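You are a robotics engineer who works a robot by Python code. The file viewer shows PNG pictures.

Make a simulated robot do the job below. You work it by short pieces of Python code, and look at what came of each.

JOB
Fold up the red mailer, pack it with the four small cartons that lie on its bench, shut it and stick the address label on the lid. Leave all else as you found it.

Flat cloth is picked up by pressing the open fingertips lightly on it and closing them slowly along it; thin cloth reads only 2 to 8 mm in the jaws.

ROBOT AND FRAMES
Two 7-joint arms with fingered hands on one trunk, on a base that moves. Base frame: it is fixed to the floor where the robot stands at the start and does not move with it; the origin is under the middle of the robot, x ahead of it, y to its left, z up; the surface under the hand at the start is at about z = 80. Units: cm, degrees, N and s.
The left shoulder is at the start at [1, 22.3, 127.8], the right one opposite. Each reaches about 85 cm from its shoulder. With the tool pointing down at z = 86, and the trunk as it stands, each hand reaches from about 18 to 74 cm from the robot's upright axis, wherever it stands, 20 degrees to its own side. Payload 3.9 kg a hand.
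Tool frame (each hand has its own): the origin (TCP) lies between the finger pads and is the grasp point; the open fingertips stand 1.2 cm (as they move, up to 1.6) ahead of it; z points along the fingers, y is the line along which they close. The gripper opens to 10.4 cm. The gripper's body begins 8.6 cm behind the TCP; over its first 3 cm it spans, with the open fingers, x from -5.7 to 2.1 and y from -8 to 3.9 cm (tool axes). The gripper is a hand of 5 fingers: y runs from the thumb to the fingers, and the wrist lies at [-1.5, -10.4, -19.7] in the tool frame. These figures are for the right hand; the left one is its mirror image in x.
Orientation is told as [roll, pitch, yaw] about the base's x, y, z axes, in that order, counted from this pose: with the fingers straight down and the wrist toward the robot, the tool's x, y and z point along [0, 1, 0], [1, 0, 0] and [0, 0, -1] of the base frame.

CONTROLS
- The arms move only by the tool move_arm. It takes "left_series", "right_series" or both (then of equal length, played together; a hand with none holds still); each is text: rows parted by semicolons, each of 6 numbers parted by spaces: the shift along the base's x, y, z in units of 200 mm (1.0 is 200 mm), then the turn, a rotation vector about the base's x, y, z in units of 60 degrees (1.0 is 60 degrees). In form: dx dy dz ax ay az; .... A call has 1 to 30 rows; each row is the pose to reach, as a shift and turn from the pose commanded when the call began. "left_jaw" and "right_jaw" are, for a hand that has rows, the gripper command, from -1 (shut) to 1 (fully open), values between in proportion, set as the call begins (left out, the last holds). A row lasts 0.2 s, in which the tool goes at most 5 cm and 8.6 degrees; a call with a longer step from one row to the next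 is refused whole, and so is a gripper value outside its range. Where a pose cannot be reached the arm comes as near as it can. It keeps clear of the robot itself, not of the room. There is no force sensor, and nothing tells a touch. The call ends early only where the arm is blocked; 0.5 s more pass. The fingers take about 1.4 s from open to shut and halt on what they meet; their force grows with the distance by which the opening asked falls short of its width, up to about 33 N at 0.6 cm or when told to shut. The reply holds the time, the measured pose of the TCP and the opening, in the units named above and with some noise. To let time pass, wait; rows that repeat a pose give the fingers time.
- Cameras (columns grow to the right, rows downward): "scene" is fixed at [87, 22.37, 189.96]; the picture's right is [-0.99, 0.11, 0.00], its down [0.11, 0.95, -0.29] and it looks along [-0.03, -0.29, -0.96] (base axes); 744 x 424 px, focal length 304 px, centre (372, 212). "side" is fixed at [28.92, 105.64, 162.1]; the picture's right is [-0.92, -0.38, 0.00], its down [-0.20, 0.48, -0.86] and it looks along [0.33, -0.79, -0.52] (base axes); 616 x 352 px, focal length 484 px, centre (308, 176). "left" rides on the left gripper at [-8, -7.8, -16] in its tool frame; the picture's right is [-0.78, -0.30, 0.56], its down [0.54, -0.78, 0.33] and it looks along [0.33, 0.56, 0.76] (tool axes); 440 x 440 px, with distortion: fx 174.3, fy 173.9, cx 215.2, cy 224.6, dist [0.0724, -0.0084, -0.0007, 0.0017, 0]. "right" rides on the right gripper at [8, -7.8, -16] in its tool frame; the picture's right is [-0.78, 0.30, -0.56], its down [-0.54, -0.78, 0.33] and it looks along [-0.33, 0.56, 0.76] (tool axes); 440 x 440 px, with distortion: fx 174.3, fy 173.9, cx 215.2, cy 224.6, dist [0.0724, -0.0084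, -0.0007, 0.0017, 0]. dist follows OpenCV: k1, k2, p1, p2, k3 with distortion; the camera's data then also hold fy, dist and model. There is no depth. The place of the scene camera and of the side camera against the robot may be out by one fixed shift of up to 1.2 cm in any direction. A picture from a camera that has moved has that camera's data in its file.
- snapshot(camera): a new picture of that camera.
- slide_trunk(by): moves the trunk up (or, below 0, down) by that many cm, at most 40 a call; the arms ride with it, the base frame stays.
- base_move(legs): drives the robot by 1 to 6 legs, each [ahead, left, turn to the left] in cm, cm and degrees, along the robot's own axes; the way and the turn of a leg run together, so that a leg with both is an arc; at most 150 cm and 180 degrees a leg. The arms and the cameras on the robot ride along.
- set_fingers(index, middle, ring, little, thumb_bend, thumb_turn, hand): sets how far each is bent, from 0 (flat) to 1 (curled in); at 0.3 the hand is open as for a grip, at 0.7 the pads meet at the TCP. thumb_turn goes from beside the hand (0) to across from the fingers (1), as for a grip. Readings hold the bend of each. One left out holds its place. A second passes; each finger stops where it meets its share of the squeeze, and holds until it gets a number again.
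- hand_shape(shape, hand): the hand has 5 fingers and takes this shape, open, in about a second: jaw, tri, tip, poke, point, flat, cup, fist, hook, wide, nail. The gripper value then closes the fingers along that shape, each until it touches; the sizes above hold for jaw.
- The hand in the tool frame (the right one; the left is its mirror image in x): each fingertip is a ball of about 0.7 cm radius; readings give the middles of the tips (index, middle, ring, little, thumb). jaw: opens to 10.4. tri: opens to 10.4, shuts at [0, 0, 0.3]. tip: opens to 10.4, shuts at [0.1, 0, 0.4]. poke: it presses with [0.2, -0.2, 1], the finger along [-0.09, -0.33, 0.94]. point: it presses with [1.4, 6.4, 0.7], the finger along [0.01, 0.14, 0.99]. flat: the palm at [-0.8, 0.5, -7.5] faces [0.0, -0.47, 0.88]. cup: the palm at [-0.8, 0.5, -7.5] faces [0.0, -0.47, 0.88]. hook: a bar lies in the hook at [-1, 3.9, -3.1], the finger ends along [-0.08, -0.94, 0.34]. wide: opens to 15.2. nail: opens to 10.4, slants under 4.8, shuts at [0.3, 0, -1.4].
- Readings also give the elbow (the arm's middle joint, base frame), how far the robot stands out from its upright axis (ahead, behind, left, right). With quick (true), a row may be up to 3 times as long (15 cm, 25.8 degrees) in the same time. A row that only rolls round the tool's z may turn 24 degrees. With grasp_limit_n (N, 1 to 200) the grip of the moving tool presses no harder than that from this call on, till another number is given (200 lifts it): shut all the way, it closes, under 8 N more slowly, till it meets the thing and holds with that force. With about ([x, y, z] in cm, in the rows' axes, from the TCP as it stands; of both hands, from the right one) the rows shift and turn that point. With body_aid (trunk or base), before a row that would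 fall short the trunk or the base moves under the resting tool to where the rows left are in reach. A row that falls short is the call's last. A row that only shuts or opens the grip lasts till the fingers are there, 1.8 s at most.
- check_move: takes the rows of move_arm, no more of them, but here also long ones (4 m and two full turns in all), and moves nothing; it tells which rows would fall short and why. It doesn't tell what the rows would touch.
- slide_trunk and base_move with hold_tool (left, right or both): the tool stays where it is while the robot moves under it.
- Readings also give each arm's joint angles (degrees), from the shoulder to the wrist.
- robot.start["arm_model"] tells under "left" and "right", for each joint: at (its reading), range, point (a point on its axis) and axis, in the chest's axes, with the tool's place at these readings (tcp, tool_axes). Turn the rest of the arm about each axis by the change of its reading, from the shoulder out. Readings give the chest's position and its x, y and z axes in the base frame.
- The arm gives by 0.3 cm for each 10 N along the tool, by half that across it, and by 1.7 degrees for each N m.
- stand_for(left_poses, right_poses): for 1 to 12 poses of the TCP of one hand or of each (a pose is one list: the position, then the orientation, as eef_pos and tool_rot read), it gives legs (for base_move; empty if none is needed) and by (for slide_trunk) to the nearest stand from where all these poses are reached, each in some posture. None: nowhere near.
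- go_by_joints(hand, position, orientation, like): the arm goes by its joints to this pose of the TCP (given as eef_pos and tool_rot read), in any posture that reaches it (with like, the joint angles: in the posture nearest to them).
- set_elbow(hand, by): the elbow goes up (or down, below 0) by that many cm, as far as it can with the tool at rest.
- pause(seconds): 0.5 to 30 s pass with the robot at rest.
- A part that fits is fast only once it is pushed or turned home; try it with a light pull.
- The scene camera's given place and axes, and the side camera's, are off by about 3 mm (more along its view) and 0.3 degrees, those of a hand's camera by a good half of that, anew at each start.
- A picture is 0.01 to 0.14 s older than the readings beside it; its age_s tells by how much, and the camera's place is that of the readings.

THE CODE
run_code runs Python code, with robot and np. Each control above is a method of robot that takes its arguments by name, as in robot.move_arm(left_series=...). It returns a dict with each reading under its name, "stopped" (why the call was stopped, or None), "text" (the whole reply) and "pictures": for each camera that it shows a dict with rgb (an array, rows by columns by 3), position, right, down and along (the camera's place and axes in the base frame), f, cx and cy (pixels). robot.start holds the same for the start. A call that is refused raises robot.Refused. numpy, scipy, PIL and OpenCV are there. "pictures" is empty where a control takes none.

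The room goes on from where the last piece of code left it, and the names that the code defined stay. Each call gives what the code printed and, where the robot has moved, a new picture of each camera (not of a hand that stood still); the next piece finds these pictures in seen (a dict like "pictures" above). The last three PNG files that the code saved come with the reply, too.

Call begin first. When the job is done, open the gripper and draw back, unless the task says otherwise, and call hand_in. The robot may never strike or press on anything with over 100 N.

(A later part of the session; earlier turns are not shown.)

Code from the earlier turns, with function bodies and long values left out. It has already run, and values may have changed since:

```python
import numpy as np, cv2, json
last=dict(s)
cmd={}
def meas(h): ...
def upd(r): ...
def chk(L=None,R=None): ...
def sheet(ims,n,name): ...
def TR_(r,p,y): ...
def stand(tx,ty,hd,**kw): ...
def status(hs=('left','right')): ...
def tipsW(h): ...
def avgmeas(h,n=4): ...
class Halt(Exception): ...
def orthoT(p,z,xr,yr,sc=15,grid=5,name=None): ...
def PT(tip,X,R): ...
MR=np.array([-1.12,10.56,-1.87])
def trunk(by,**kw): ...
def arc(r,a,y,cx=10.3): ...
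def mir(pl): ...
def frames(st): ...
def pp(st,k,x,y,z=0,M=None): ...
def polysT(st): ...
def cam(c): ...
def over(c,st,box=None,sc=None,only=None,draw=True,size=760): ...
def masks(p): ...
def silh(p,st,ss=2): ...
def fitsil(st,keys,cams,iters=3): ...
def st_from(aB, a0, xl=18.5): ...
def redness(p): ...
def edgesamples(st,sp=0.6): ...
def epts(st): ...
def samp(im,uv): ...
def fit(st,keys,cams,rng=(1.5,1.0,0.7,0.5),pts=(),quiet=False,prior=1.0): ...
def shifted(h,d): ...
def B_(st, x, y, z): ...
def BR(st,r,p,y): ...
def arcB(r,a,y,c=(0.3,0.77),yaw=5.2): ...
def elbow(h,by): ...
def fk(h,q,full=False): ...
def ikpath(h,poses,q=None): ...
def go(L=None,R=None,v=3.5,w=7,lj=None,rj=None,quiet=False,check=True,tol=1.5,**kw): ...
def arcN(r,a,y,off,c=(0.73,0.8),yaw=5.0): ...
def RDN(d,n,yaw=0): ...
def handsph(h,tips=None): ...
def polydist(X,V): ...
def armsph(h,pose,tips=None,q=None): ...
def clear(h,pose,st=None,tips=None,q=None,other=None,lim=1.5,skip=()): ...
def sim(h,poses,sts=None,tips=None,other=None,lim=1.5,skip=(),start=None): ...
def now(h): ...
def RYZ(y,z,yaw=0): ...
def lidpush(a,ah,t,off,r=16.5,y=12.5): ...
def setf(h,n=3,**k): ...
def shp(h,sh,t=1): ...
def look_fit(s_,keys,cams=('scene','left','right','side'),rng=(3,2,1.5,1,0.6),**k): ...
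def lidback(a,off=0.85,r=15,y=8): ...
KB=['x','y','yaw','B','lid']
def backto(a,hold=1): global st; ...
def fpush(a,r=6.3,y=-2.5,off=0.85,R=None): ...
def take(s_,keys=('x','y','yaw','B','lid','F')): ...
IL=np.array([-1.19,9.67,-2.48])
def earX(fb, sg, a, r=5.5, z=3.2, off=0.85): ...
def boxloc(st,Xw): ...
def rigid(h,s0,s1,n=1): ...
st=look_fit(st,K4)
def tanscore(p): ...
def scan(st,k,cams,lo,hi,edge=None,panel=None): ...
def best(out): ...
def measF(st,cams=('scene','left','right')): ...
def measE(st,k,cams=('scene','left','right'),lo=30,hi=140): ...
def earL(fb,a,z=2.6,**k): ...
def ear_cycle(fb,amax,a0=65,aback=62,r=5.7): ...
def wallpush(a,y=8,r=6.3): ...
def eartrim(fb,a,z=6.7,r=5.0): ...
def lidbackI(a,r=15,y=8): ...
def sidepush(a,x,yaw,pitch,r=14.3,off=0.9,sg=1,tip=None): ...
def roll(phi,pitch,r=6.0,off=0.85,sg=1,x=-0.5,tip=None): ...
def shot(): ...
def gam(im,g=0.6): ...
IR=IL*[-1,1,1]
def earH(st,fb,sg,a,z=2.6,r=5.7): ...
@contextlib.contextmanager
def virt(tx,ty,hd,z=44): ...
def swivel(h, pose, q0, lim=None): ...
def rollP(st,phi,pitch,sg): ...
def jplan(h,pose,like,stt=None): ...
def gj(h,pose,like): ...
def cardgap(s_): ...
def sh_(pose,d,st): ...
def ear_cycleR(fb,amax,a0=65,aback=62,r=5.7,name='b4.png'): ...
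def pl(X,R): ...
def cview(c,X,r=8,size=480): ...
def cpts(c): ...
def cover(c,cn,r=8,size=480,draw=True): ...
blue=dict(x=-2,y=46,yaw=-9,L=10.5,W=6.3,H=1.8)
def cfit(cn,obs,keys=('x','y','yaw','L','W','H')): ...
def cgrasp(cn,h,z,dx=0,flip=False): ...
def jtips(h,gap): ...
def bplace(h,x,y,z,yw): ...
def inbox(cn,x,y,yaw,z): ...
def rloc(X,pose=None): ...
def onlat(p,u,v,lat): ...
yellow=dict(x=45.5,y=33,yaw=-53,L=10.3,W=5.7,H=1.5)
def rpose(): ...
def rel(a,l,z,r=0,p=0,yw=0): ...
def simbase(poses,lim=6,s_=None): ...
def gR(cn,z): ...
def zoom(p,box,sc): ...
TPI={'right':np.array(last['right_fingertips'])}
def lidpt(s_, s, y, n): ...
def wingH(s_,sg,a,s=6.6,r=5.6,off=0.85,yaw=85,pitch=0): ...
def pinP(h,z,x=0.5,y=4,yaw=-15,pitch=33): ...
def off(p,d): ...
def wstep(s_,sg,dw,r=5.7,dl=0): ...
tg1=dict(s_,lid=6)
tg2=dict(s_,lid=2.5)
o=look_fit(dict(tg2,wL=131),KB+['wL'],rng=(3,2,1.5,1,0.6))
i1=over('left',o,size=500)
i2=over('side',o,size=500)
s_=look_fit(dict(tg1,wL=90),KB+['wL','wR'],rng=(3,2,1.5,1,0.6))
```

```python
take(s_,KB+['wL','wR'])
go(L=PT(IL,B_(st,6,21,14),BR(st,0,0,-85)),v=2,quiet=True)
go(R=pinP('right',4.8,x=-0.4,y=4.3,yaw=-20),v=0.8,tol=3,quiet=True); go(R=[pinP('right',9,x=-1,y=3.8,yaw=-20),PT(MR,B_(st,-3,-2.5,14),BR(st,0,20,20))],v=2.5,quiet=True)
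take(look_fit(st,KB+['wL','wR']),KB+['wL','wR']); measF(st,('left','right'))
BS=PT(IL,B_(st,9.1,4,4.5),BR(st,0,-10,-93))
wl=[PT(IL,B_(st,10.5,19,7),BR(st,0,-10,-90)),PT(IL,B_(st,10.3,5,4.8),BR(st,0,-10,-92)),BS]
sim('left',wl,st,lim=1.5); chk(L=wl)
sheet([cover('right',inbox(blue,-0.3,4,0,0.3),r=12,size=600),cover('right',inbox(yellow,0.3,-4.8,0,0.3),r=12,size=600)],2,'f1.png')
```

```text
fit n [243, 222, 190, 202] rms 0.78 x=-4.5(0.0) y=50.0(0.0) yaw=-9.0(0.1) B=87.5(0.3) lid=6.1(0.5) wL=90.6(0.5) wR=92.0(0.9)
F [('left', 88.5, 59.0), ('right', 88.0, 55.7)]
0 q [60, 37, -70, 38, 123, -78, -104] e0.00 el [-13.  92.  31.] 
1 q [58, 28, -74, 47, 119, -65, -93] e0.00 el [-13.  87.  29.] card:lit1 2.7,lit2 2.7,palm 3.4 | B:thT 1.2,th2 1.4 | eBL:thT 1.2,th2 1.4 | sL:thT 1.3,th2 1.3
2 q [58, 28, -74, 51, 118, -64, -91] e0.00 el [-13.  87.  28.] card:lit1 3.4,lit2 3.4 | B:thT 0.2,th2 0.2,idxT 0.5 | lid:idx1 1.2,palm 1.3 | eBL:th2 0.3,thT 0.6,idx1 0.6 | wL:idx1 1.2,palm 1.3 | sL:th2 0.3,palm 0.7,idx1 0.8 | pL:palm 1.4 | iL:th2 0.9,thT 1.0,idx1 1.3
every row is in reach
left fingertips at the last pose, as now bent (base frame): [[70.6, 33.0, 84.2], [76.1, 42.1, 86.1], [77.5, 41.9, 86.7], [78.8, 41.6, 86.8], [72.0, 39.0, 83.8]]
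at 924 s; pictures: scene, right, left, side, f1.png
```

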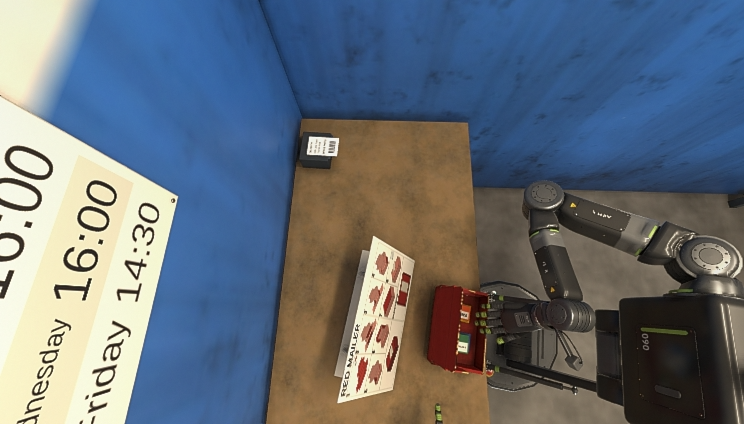

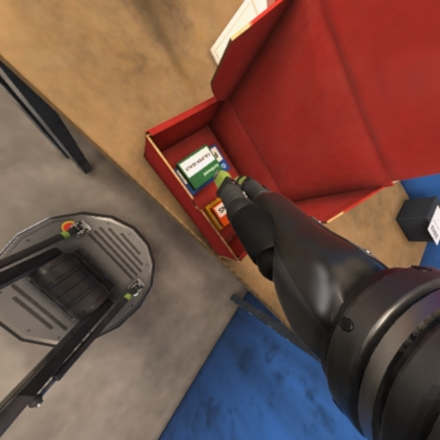

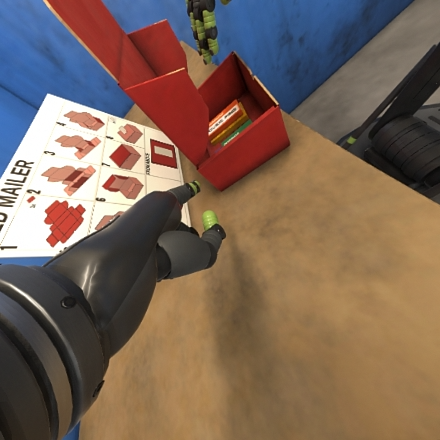

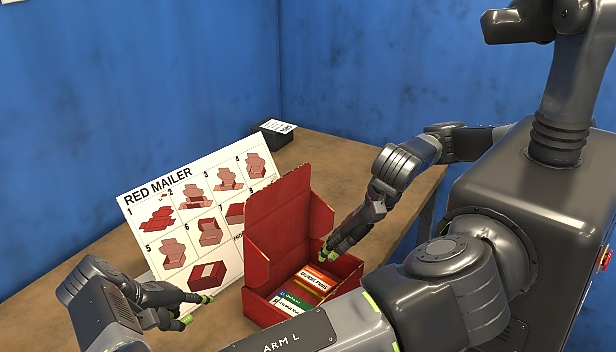

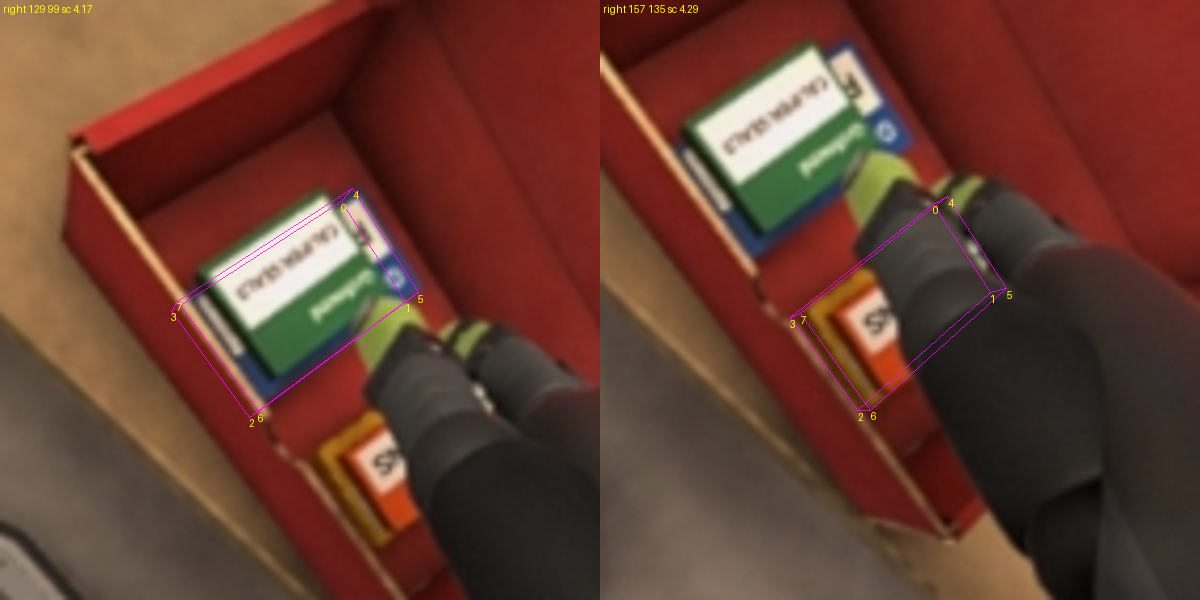

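```python
wl=[PT(IL,B_(st,10.0,19,7),BR(st,0,-10,-90)),PT(IL,B_(st,9.9,5,4.8),BR(st,0,-10,-92)),PT(IL,B_(st,9.2,4,4.5),BR(st,0,-10,-93))]
go(L=wl,v=1.5)
def tuckpt(s_,r,y,n,t=None):   # r along the tuck from its hinge, n toward the inside
    t=s_.get('tuck',0) if t is None else t; a=np.radians(s_['B']+s_['lid']+t)
    return lidpt(s_,14.85,y,0)+r*np.array([np.cos(a),0,np.sin(a)])+n*np.array([-np.sin(a),0,np.cos(a)])
def tuckG(s_,t,dl,r=5.6,y=-1,yaw=0):
    pitch=-(s_['B']+s_['lid']-90+t)+dl
    return PT([0,0,0.3],B_(s_,*tuckpt(s_,r,y,0,t)),BR(s_,0,pitch,yaw))
TS=[(0,-25),(20,-20),(40,-10),(60,0),(80,12),(100,24),(115,32)]
g0=tuckG(st,0,-25); pre=(g0[0]-g0[1]@np.array([0,0,1.])*0+np.array([0,0,6.]),g0[1])
w=[(B_(st,-12,-6,22),BR(st,0,-10,15)),(B_(st,-6,-3,35),BR(st,0,-28,5)),pre]
sim('right',w,st,tips=jtips('right',5),lim=2,other=now('left'))
sim('right',w+[tuckG(st,t,d) for t,d in TS],[st]*3+[dict(st,tuck=t) for t,d in TS],tips=jtips('right',0.3),lim=1.0,other=now('left'))
chk(R=w+[tuckG(st,t,d) for t,d in TS])
```

```text
left T [ 8.14 61.33  0.53] rot [   0.2   -9.7 -102. ] err [-0.17  0.13  0.15] 0.4 gap 4.63 elbowT [-13.  87.  28.] q [57, 29, -73, 52, 117, -64, -90]
0 q [66, 31, -83, 144, 25, -110, 87] e0.27 el [-23.  14.  32.] 
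1 q [99, 19, -86, 144, 40, -115, 107] e0.03 el [-18.  20.  49.] 
2 q [98, 21, -91, 121, 33, -99, 96] e0.00 el [-18.  19.  48.] 
0 q [66, 31, -83, 144, 25, -110, 87] e0.27 el [-23.  14.  32.] 
1 q [99, 19, -86, 144, 40, -115, 107] e0.03 el [-18.  20.  49.] 
2 q [98, 21, -91, 121, 33, -99, 96] e0.00 el [-18.  19.  48.] 
3 q [93, 20, -97, 122, 24, -97, 101] e0.00 el [-18.  19.  45.] tuck:litT -0.8,ringT -0.2,thT -0.1
4 q [91, 16, -108, 127, 5, -108, 109] e0.00 el [-17.  21.  43.] tuck:litT -0.7,ringT -0.1,thT -0.1
5 q [87, 13, -116, 127, -10, -115, 111] e0.05 el [-16.  23.  41.] tuck:litT -0.3,thT -0.0,ringT -0.0
6 q [73, 15, -115, 123, -36, -115, 100] e0.08 el [-18.  22.  34.] tuck:thT -0.1,midT 0.0,litT 0.0
7 q [65, 15, -116, 117, -52, -115, 98] e0.02 el [-20.  22.  29.] tuck:th2 -0.1,thT -0.1,midT -0.0
8 q [60, 14, -118, 108, -63, -115, 101] e0.00 el [-21.  23.  27.] tuck:th2 -0.4,thT -0.2,midT -0.1
9 q [57, 13, -119, 99, -70, -115, 105] e0.00 el [-22.  24.  25.] tuck:th2 -0.6,thT -0.2,midT -0.2
right hand would fall short: row 1, 2 (row 1: joint 4 at its end (1 is at the shoulder); short by 2.9 cm and 14.0 degrees; another posture of the arm reaches the last pose; with body_aid the robot looks for a place from which the rows are in reach)
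right fingertips at the last pose, as now bent (base frame): [[60.9, 31.7, 110.3], [60.8, 29.3, 111.3], [59.7, 27.4, 110.4], [57.8, 25.6, 108.3], [59.4, 35.2, 106.6]]
at 928 s; pictures: scene, left, side
```

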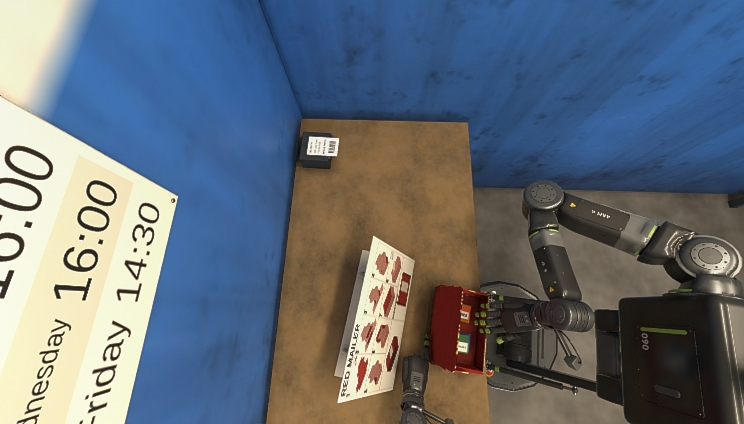

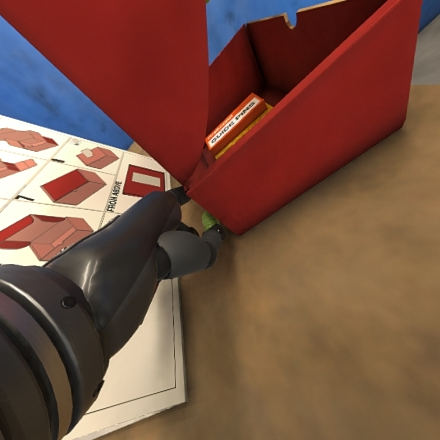

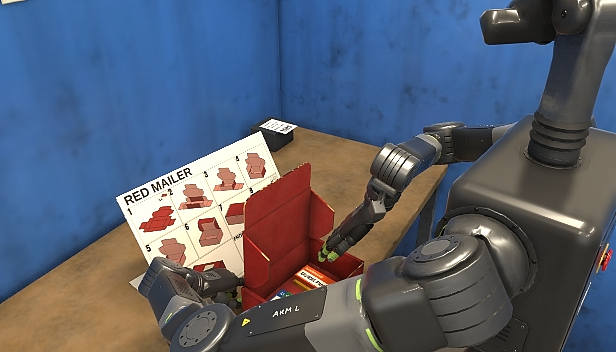

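```python
def tuckF(s_,t,r=4.6,y=4,off=0.9,pitch=17,yaw=0):
    return PT(IR,B_(s_,*tuckpt(s_,r,y,-off,t)),BR(s_,0,pitch,yaw))
for ps in ((-52,66,-35),(-50,68,-40)):
  print('---',ps)
  with virt(*ps,44):
    q=ikpath('left',[BS]*8,last['left_joint angles'])[-1]; print('left',q[0].round(),q[2]); oth=armsph('left',BS,None,q[0])
    q=np.array([60,20,-60,90,30,-60,40.])
    for p,s1 in [(pre,st)]+[(tuckG(st,t,d),dict(st,tuck=t)) for t,d in TS]:
        q,pts,e=ikpath('right',[p]*6,q)[-1]; print(q.round().astype(int).tolist(),'%.2f'%e,pts[3].round(),clear('right',p,s1,jtips('right',0.3),q,oth,lim=1.0,skip=('tuck',)))
    q=np.array([60,20,-60,90,30,-60,40.])
    for l,t in((5,85),(25,88),(45,92),(62,102),(72,102)):
        s1=dict(st,lid=l,tuck=t); p=tuckF(s1,t,pitch=25-l*0.45); q,pts,e=ikpath('right',[p]*6,q)[-1]; print('F',q.round().astype(int).tolist(),'%.2f'%e,pts[3].round(),clear('right',p,s1,TPI['right'],q,oth,lim=1.0))
```

```text
--- (-52, 66, -35)
left [ 50.  46. -66.  54. 123. -56. -87.] 0.00024892544725449407
[72, -1, -62, 90, 18, -73, 50] 0.00 [-37.  31.  35.] 
[66, 1, -66, 90, 13, -69, 52] 0.00 [-39.  31.  31.] 
[57, 6, -70, 99, -9, -62, 63] 0.00 [-42.  30.  27.] 
[50, 9, -72, 102, -27, -57, 71] 0.00 [-45.  30.  23.] 
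[42, 10, -73, 101, -50, -51, 83] 0.00 [-48.  31.  20.] 
[37, 10, -73, 95, -71, -48, 98] 0.00 [-50.  33.  18.] 
[35, 8, -75, 86, -91, -51, 116] 0.00 [-50.  34.  17.] 
[36, 5, -78, 75, -102, -58, 129] 0.00 [-49.  35.  18.] 
F [74, -9, -63, 79, 55, -105, 48] 0.00 [-35.  35.  36.] tuck:idxT 0.0,idx2 0.9
F [66, 0, -68, 102, 47, -104, 59] 0.00 [-38.  32.  31.] tuck:idxT 0.0
F [58, 7, -78, 115, 31, -98, 67] 0.00 [-42.  30.  27.] tuck:idxT 0.1
F [51, 11, -88, 116, 15, -88, 71] 0.00 [-46.  29.  24.] tuck:idxT 0.1
F [48, 13, -93, 114, 5, -83, 74] 0.00 [-48.  29.  22.] F:idxT 0.1,idx2 0.7 | tuck:idxT 0.1
--- (-50, 68, -40)
left [ 45.  54. -66.  66. 124. -48. -81.] 0.0006459835854756009
[71, -1, -62, 91, 21, -71, 48] 0.00 [-38.  32.  34.] 
[65, 0, -66, 91, 15, -67, 50] 0.00 [-40.  32.  31.] 
[56, 6, -70, 101, -7, -59, 60] 0.00 [-43.  32.  26.] 
[48, 8, -71, 104, -26, -53, 68] 0.00 [-46.  32.  23.] 
[39, 9, -70, 102, -49, -44, 80] 0.00 [-50.  34.  19.] 
[32, 9, -68, 96, -74, -39, 97] 0.00 [-52.  37.  17.] 
[30, 7, -69, 87, -99, -42, 120] 0.00 [-52.  38.  16.] 
[32, 5, -73, 76, -111, -52, 134] 0.00 [-50.  38.  16.] 
F [74, -9, -64, 81, 57, -105, 46] 0.00 [-35.  36.  36.] tuck:idxT 0.0,idx2 0.9
F [66, 0, -69, 104, 48, -103, 57] 0.00 [-39.  32.  31.] tuck:idxT 0.0
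F [57, 8, -79, 117, 33, -96, 63] 0.00 [-44.  31.  27.] tuck:idxT 0.1
F [51, 13, -88, 118, 15, -86, 68] 0.00 [-48.  30.  23.] tuck:idxT 0.1
F [47, 15, -93, 116, 5, -80, 70] 0.00 [-50.  30.  22.] F:idxT 0.1,idx2 0.7 | tuck:idxT 0.1
at 928 s; pictures: none, as the robot has not moved
```

```python
go(L=[PT(IL,B_(st,9.9,5,4.8),BR(st,0,-10,-92)),PT(IL,B_(st,10.0,19,7),BR(st,0,-10,-90)),PT(IL,B_(st,5,24,9),BR(st,0,-10,-85))],v=2,quiet=True)
simbase([(-52,66,rpose()[2]),(-52,66,-35)],lim=5)
```

```text
-47 59 -9 []
-49 62 -9 []
-52 66 -9 []
-52 66 -18 []
-52 66 -26 []
-52 66 -35 ['l box:idxT -0.5']
at 931 s; pictures: scene, left, side
```

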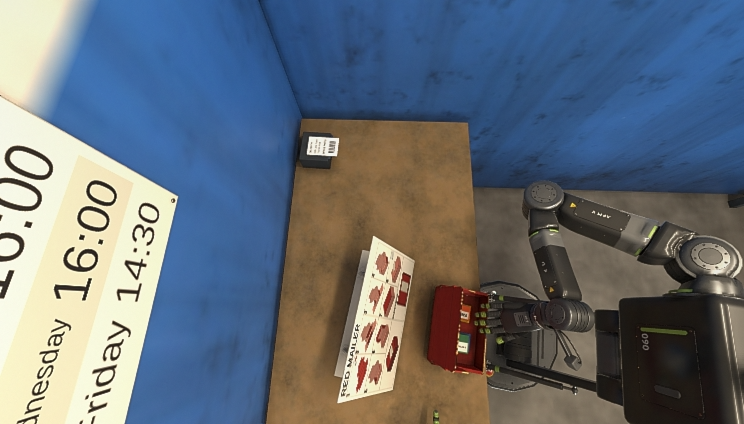

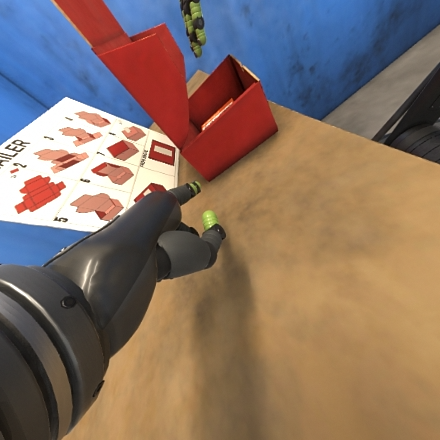

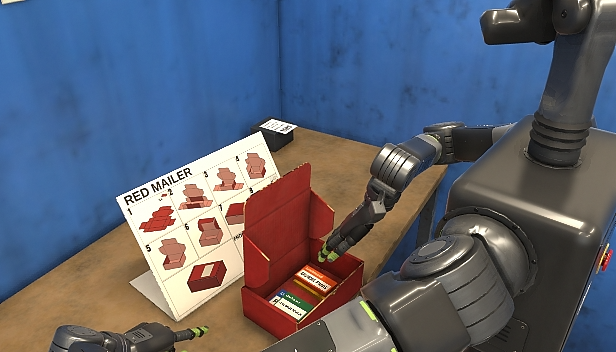

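```python
stand(-52,66,rpose()[2]); stand(-52,66,-35,hold_tool='left'); status()
take(look_fit(st,KB+['wL','wR']),KB+['wL','wR'])
shp('right','jaw')
wl=[PT(IL,B_(st,7,24,8),BR(st,0,-10,-88)),PT(IL,B_(st,10.0,19,7),BR(st,0,-10,-90)),PT(IL,B_(st,9.9,5,4.8),BR(st,0,-10,-92)),PT(IL,B_(st,9.2,4,4.5),BR(st,0,-10,-93))]
sim('left',wl,st,lim=1)
g0=tuckG(st,0,-25); pre=(g0[0]+np.array([0,0,7.]),g0[1])
w=[(B_(st,-14,-5,25),BR(st,0,-12,0)),(B_(st,-4,-2,36),BR(st,0,-28,0)),pre]
sim('right',w+[g0],st,tips=jtips('right',5),lim=2,other=now('left')); chk(L=wl,R=w)
```

```text
stop None robot at T [-51.93  66.08] -9.2 out [52.0, 33.3, 55.6, 42.2]
stop None robot at T [-52.11  66.24] -30.999999999999996 out [38.8, 33.3, 67.7, 42.3]
left T [-1.75 92.56  4.81] rot [  0.  -10.  -94.1] err [0. 0. 0.] 0.0 gap 4.69 elbowT [-22. 112.  42.] q [22, 89, -63, 81, 158, -53, -115]
right T [-30.77  48.72  15.77] rot [  0.   20.1 -10.7] err [0. 0. 0.] 0.0 gap 9.6 elbowT [-46.  21.  30.] q [63, 28, -77, 132, 54, -102, 75]
fit n [260, 310, 195, 338] rms 0.79 x=-4.3(0.0) y=50.0(0.0) yaw=-8.6(0.1) B=88.2(0.4) lid=5.3(0.6) wL=90.1(1.2) wR=92.3(0.5)
right jaw [0.3, 0.3, 0.3, 0.29, 0.3, 0.97] [[0.57, 5.98, 0.27], [-1.1, 5.92, 0.4], [-2.79, 5.96, 0.06], [-4.31, 5.84, -2.02], [0.01, -5.98, 0.24]]
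0 q [42, 64, -58, 59, 131, -65, -96] e0.00 el [-15. 104.  33.] 
1 q [49, 53, -60, 48, 126, -68, -96] e0.00 el [-13.  98.  31.] 
2 q [54, 39, -65, 47, 119, -60, -87] e0.00 el [-11.  90.  29.] card:lit1 3.0,lit2 3.0,palm 3.7 | B:thT 0.9 | eBL:thT 0.9 | sL:thT 0.9,th2 0.9
3 q [53, 39, -65, 47, 119, -59, -87] e0.00 el [-11.  90.  28.] card:lit1 3.3,lit2 3.3,palm 4.0 | B:thT 0.3,th2 0.4,idxT 0.6 | eBL:th2 0.4,thT 0.7,palm 0.8 | sL:th2 0.4,palm 0.8,idx1 0.9 | iL:th2 1.0
0 q [71, 27, -75, 132, 33, -93, 71] e0.00 el [-45.  21.  34.] 
1 q [80, 17, -71, 118, 27, -87, 68] e0.00 el [-39.  24.  39.] 
2 q [82, 8, -72, 93, 26, -72, 61] e0.00 el [-36.  28.  40.] 
3 q [75, 9, -76, 93, 18, -68, 65] e0.00 el [-37.  28.  36.] tuck:litT 1.5,lit2 1.7,ringT 2.0
Traceback (most recent call last):
  File "code175", line 8, in <module>
    sim('right',w+[g0],st,tips=jtips('right',5),lim=2,other=now('left')); chk(L=wl,R=w)
                                                                          ~~~^^^^^^^^^^
  File "code3", line 67, in chk
    r=robot.check_move(**a); print(r['text']); return r
Refused: give rows for one hand, or as many for the one as for the other
at 939 s; pictures: scene, right, left, side
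```

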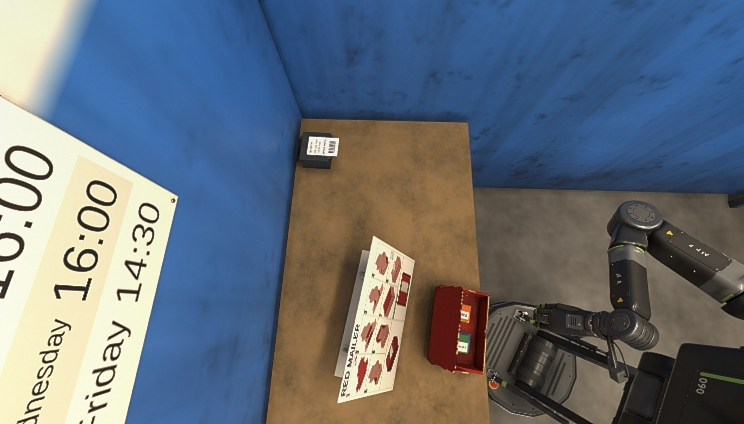

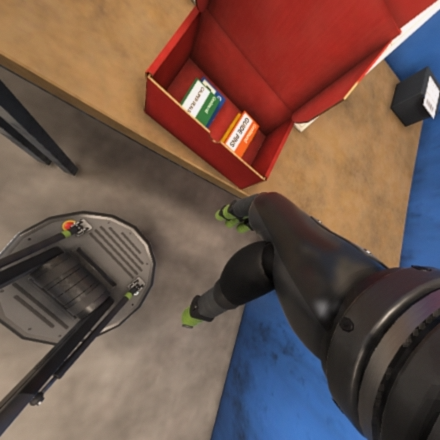

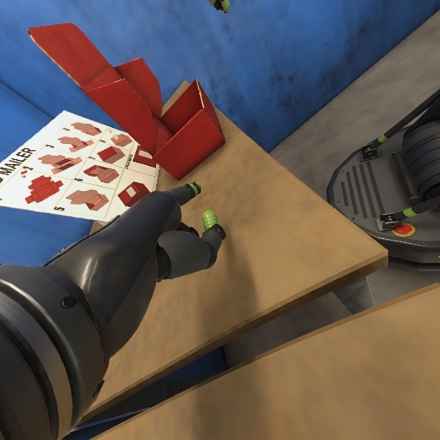

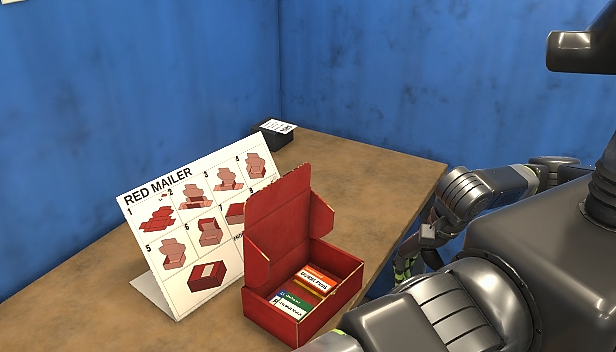

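```python
go(L=wl,v=1.8)
go(R=w,rj=0.0)
take(look_fit(st,KB+['wL','wR','tuck']),KB+['wL','wR','tuck'])
sheet([over(c,st,size=600) for c in('right','left','side')],3,'f2.png')
```

```text
left T [ 8.47 61.21  0.55] rot [  -0.1  -10.  -101.3] err [ 0.11 -0.08  0.17] 0.3 gap 4.71 elbowT [-11.  90.  28.] q [53, 39, -65, 48, 119, -59, -87]
right T [ 2.04 48.05 35.99] rot [  0.1 -28.2  -8.6] err [ 0.08 -0.03 -0.08] 0.3 gap 5.21 elbowT [-36.  28.  40.] q [82, 8, -72, 93, 26, -72, 61]
fit n [212, 114, 62, 196] rms 0.78 x=-4.3(0.0) y=50.1(0.0) yaw=-9.1(0.1) B=88.7(0.5) lid=5.3(0.9) wL=89.8(1.1) wR=92.1(0.8) tuck=-0.4(1.0)
at 947 s; pictures: scene, right, left, side, f2.png
```

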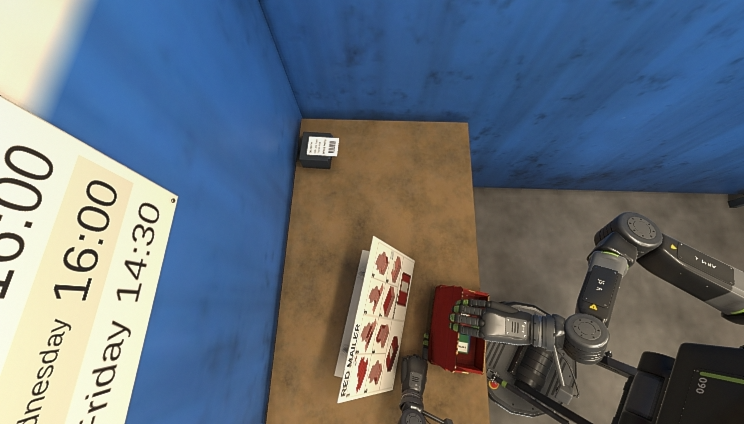

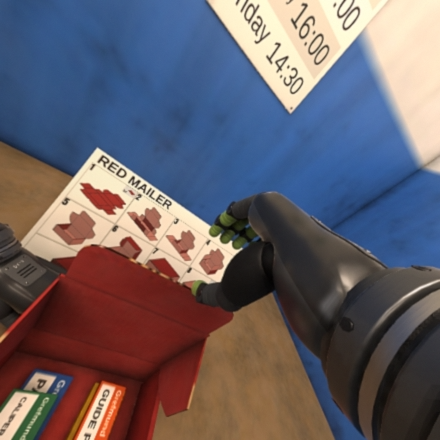

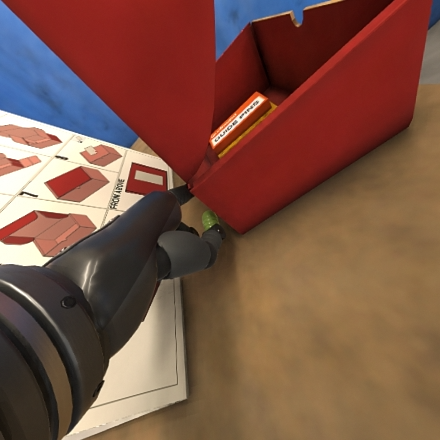

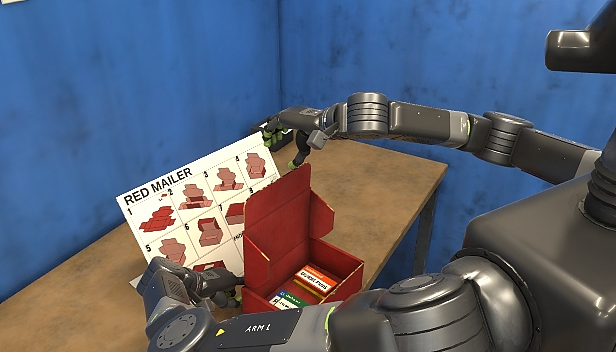

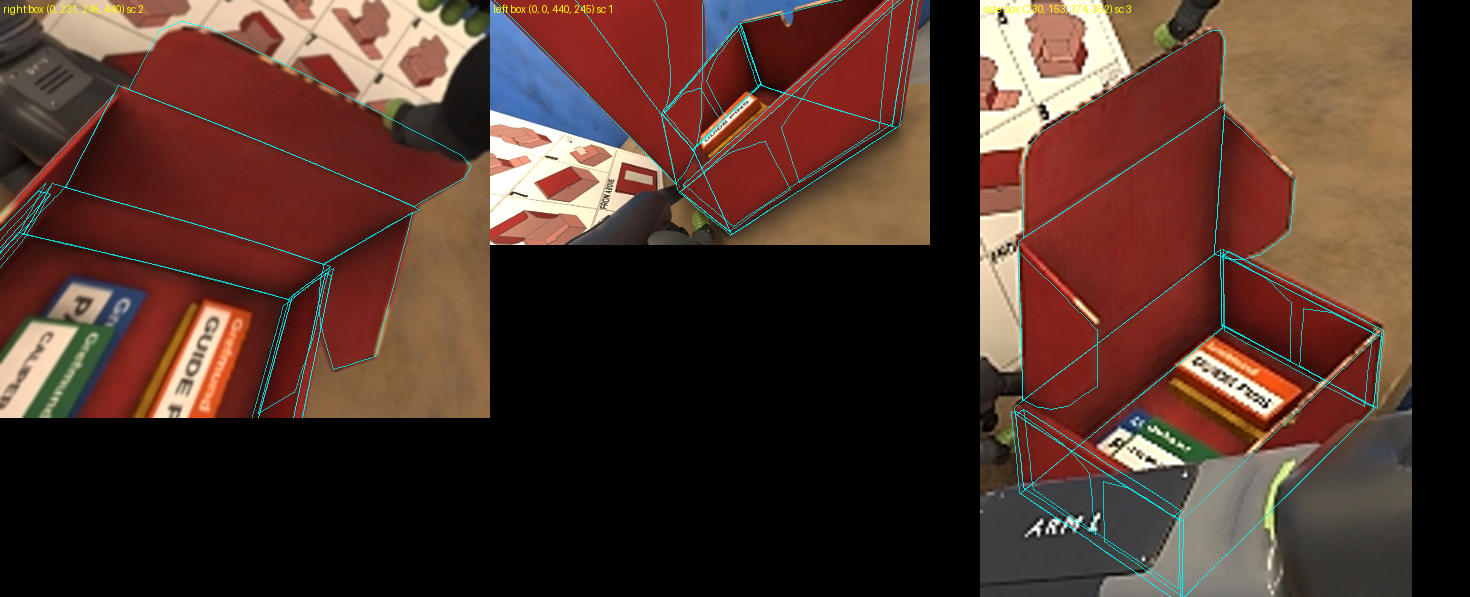

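```python
shp('right','tri')
nom=dict(st,tuck=0)
g0=tuckG(nom,0,-25)
go(R=[(g0[0]+np.array([0,0,5.]),g0[1])],rj=0.0,quiet=True); upd(robot.pause(seconds=0.5)); print(last['right_fingertips'])
sim('right',[g0],st,lim=2)
go(R=g0,v=1.2)
go(R=[g0,g0],rj=-1,grasp_limit_n=25,quiet=True); upd(robot.pause(seconds=0.7)); status(['right']); print(last['right_fingertips'])
KT=KB+['tuck']
s_=look_fit(dict(st,tuck=8,lid=st['lid']-2),KT)
sheet([over(c,s_,size=600) for c in('right','scene','side')],3,'f3.png')
```

```text
right tri [0.3, 0.3, 0.95, 0.96, 0.33, 0.97] [[0.92, 5.82, 0.31], [-0.87, 5.94, 0.39], [-2.53, -0.67, -5.49], [-3.58, -0.96, -6.12], [0.07, -5.85, 0.2]]
[[0.99, 3.39, 0.41], [-0.9, 3.3, 0.4], [-2.48, -0.67, -5.47], [-3.66, -0.85, -6.25], [0.11, -3.36, 0.3]]
0 q [75, 9, -76, 94, 17, -69, 66] e0.00 el [-37.  28.  36.] tuck:ring2 0.2,ring1 0.2,lit1 1.5
right T [ 1.86 47.89 29.09] rot [  0.2 -28.9  -9.1] err [ 0.09 -0.22  0.03] 0.2 gap 5.22 elbowT [-37.  27.  36.] q [74, 9, -76, 94, 17, -69, 66]
right T [ 1.87 47.94 29.05] rot [  0.2 -28.6  -8.9] err [ 0.1  -0.16 -0.01] 0.5 gap 0.0 elbowT [-37.  27.  36.] q [74, 9, -76, 94, 17, -69, 65]
[[0.29, 0.42, 0.3], [-0.99, 0.42, 0.41], [-2.49, -0.48, -6.48], [-3.77, -0.56, -7.03], [-0.14, -0.81, 0.27]]
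fit n [212, 89, 77, 179] rms 0.80 x=-3.7(0.0) y=49.9(0.0) yaw=-9.3(0.1) B=88.6(0.5) lid=6.5(0.9) tuck=1.0(1.2)
at 956 s; pictures: scene, right, side, f3.png
```

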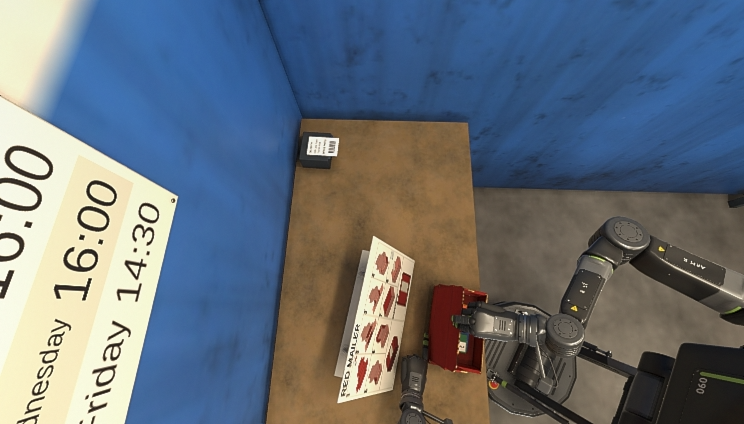

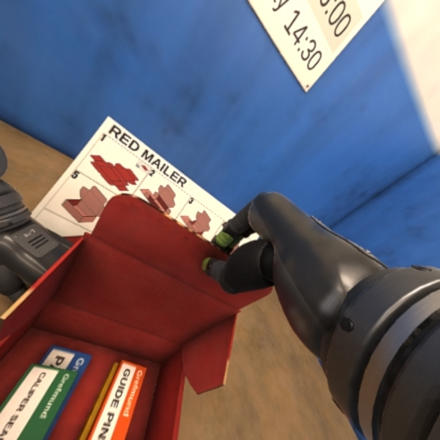

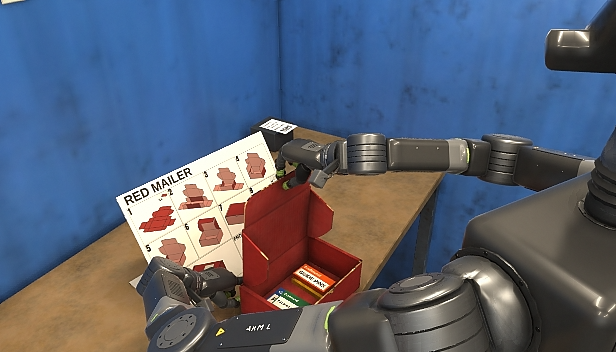

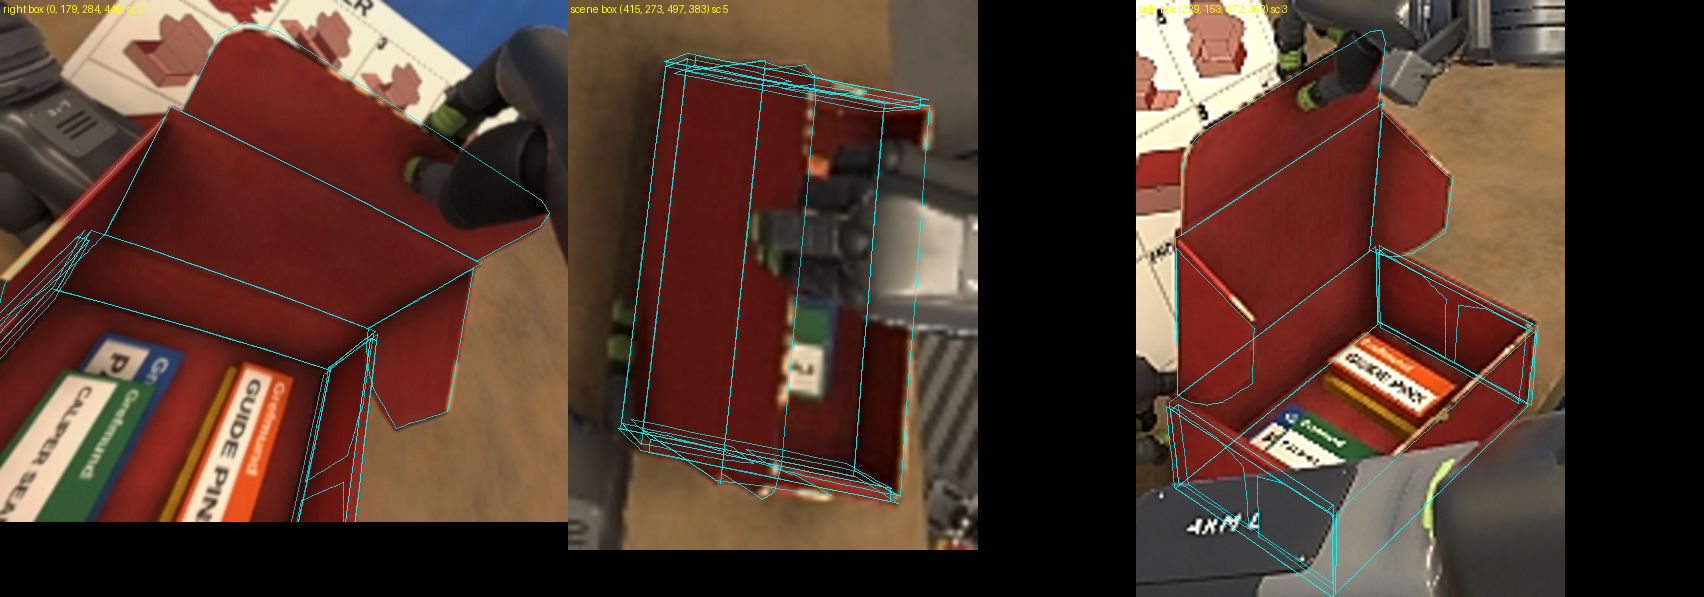

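```python
take(s_,KT); nom=dict(st,tuck=0)
Pg=boxloc(st,meas('right')[0]+meas('right')[1]@np.array([0,-0.2,0.3])); H=lidpt(st,14.85,0,0); print('grip r',np.hypot(*(Pg-H)[[0,2]]),Pg,H)
RG=float(np.hypot(*(Pg-H)[[0,2]]))
def tuckG(s_,t,dl,r=None,y=None,yaw=0):
    pitch=-(s_['B']+s_['lid']-90+t)+dl
    return PT([0,-0.2,0.3],B_(s_,*tuckpt(s_,r or RG,Pg[1] if y is None else y,0,t)),BR(s_,0,pitch,yaw))
go(R=[tuckG(nom,3,-35),tuckG(nom,12,-38)],v=0.5,w=3)
s_=look_fit(dict(st,tuck=10),KT)
sheet([over(c,s_,size=600) for c in('right','scene','side')],3,'f4.png')
```

```text
grip r 5.547017076612213 [ 5.82 -0.99 28.69] [ 6.53  0.   23.19]
right T [ 0.72 47.97 28.87] rot [  0.6 -54.2  -9.6] err [-0.08 -0.14  0.04] 1.0 gap 0.0 elbowT [-41.  27.  29.] q [63, 13, -82, 102, -24, -63, 84]
fit n [203, 61, 40, 187] rms 0.92 x=-2.7(0.0) y=49.1(0.0) yaw=-3.4(0.2) B=89.9(0.5) lid=6.1(0.8) tuck=16.2(1.0)
at 958 s; pictures: scene, right, side, f4.png
```

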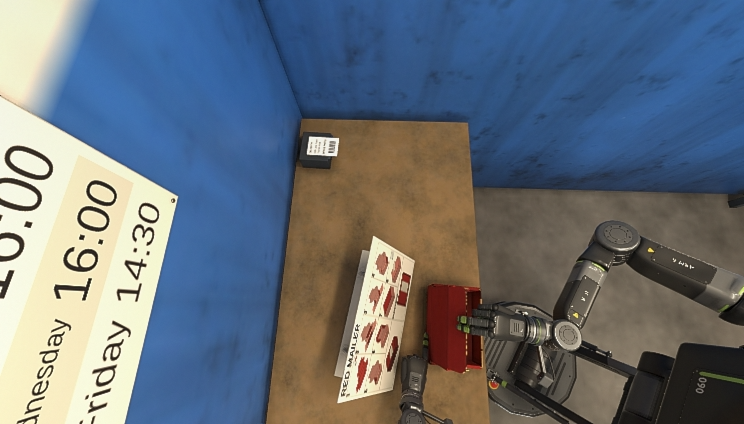

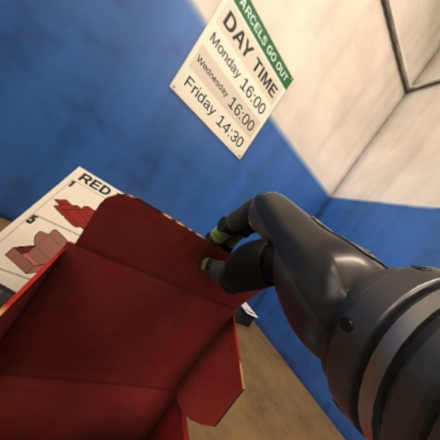

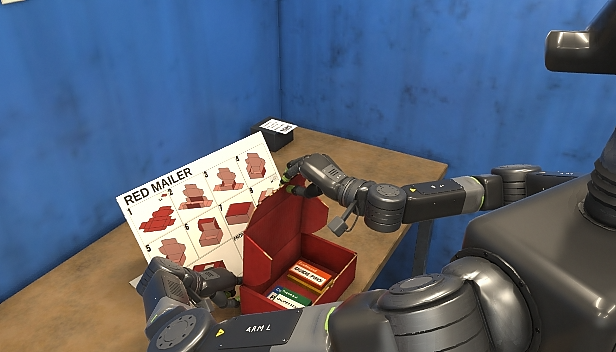

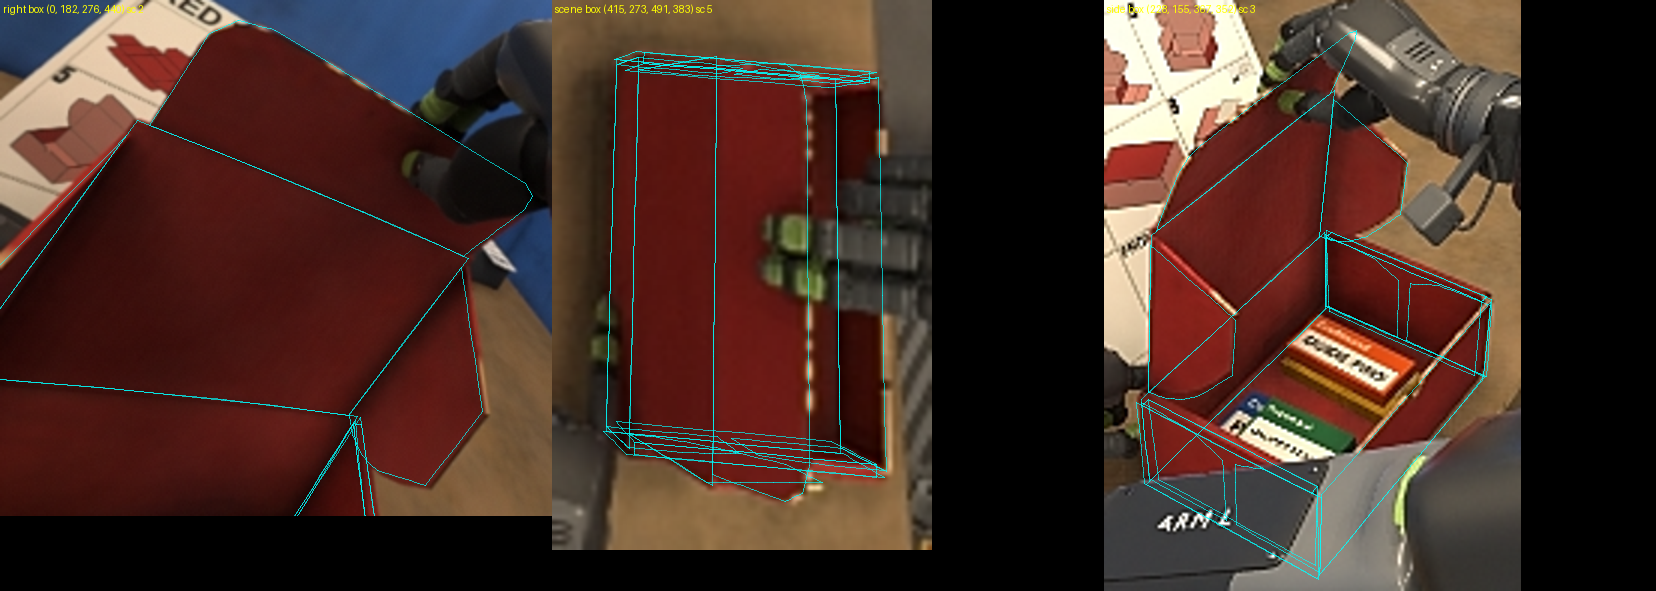

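```python
def regrip(s_):
    global Pg,RG
    Pg=boxloc(s_,meas('right')[0]+meas('right')[1]@np.array([0,-0.2,0.3])); H=lidpt(s_,14.85,0,0); RG=float(np.hypot(*(Pg-H)[[0,2]]))
    d=Pg-H; print('  grip r %.2f y %.1f t %.1f'%(RG,Pg[1],np.degrees(np.arctan2(-d[0],d[2]))-(s_['B']+s_['lid']-90)),cardgap(s_)[0][0])
take(s_,KT); regrip(st)
nom=dict(st,lid=st['lid']+1)
go(R=[tuckG(nom,25,-25,yaw=-5),tuckG(nom,35,-17,yaw=-5)],v=0.5,w=3,quiet=True)
take(look_fit(dict(nom,tuck=35),KT),KT); regrip(st)
nom=dict(st,lid=st['lid'])
go(R=[tuckG(nom,45,-10,yaw=-5),tuckG(nom,55,-3,yaw=-5)],v=0.6,w=3)
take(look_fit(dict(nom,tuck=55),KT),KT); regrip(st)
sheet([over(c,st,size=600) for c in('right','scene','side')],3,'f5.png')
```

```text
grip r 5.92 y -1.0 t 19.0 (5.7, 'sR')
fit n [212, 97, 34, 181] rms 0.69 x=-2.7(0.0) y=49.2(0.0) yaw=-2.7(0.2) B=88.9(0.5) lid=13.2(0.8) tuck=16.8(1.0)
  grip r 5.55 y -1.1 t 18.6 (5.6, 'sR')
right T [-3.66 47.94 26.01] rot [  0.4 -70.3  -7.9] err [-0.26 -0.16  0.64] 0.3 gap 0.0 elbowT [-45.  26.  25.] q [52, 18, -87, 102, -57, -62, 101]
fit n [190, 104, 48, 190] rms 0.86 x=-2.9(0.0) y=49.2(0.0) yaw=-2.2(0.2) B=89.5(0.5) lid=12.4(0.7) tuck=50.4(0.9)
  grip r 5.86 y -1.3 t 49.8 (5.7, 'sR')
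at 962 s; pictures: scene, right, side, f5.png
```

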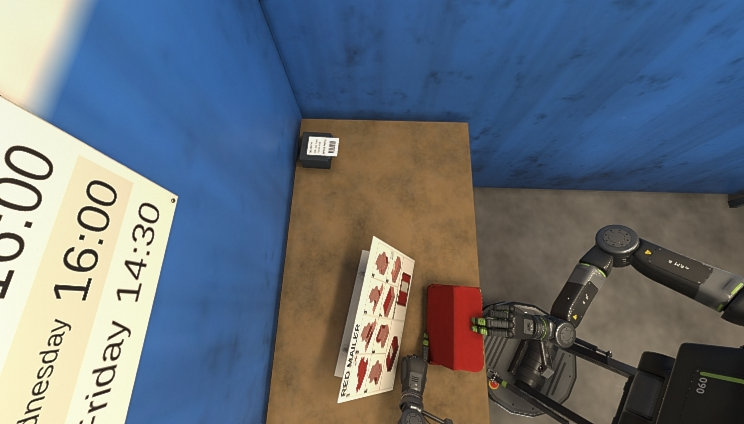

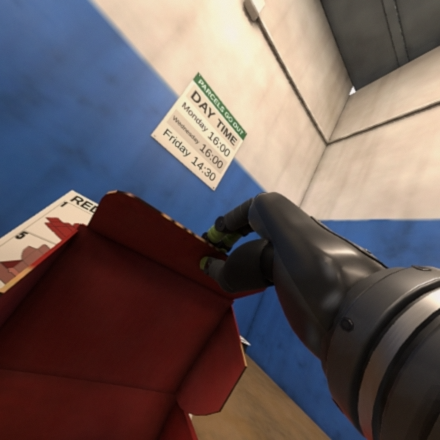

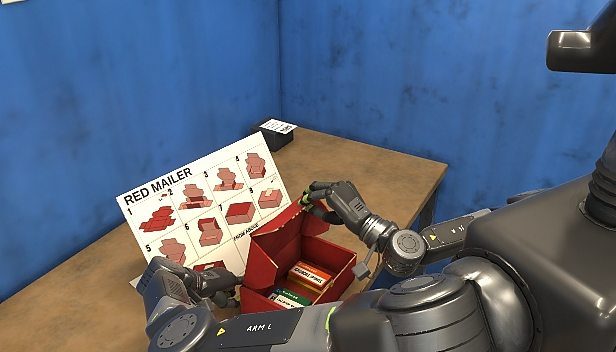

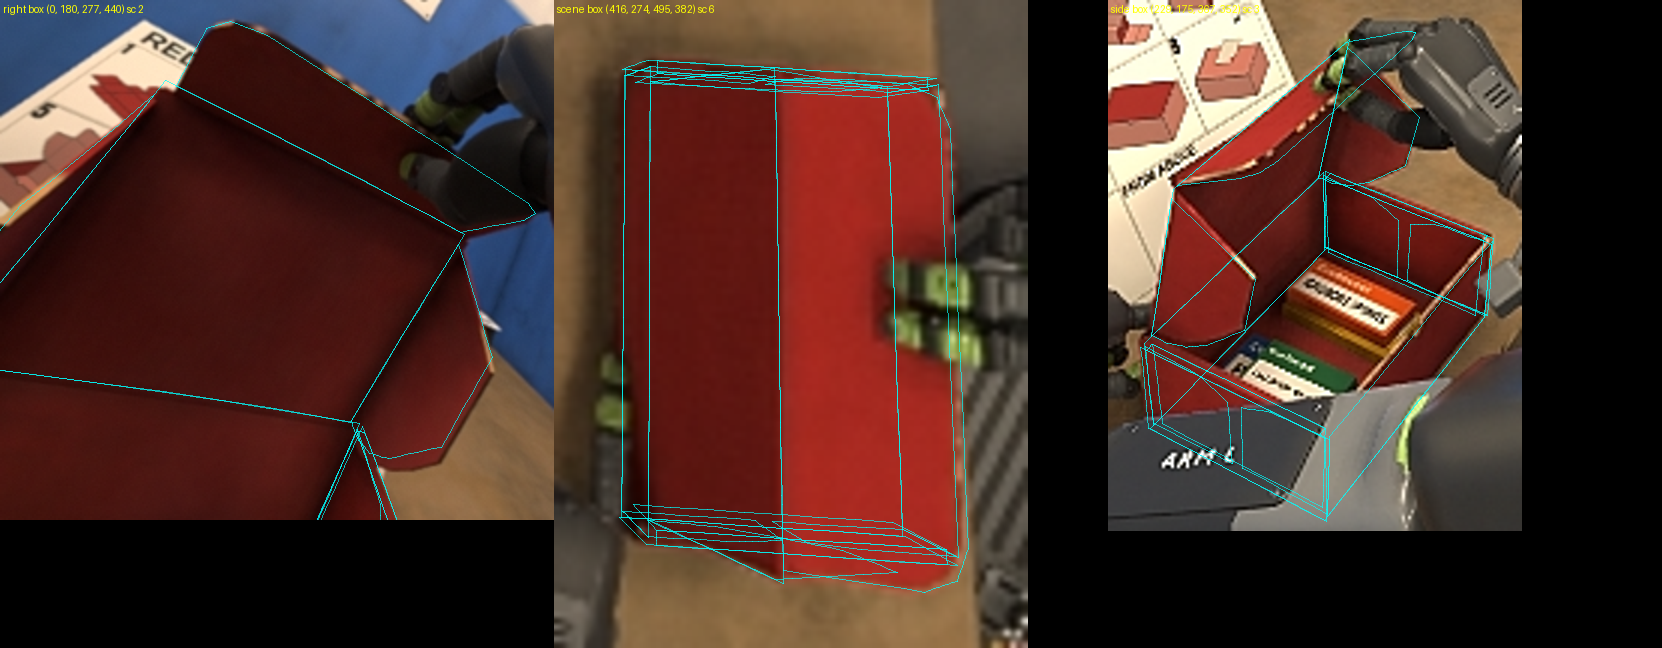

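```python
upd(robot.pause(seconds=0.5)); status()
o=look_fit(dict(st,pitch=0,z=0.15),KT+['pitch','z'],rng=(2,1.5,1,0.6))
sheet([over(c,o,size=600) for c in('right','left','side')],3,'f6.png')
```

```text
left T [ 8.64 61.32  0.58] rot [  -0.4   -9.9 -101.1] err [0.28 0.03 0.2 ] 0.6 gap 4.68 elbowT [-11.  90.  28.] q [54, 39, -65, 48, 119, -59, -86]
right T [-3.64 48.01 25.86] rot [  0.2 -70.3  -7.7] err [-0.24 -0.09  0.49] 0.3 gap 0.0 elbowT [-45.  26.  25.] q [52, 18, -87, 102, -57, -62, 101]
fit n [188, 94, 43, 187] rms 0.84 x=-2.9(0.0) y=49.2(0.0) yaw=-2.4(0.2) B=90.9(0.7) lid=11.5(0.8) tuck=50.5(1.1) pitch=1.1(0.3) z=0.2(0.0)
at 962 s; pictures: scene, side
```

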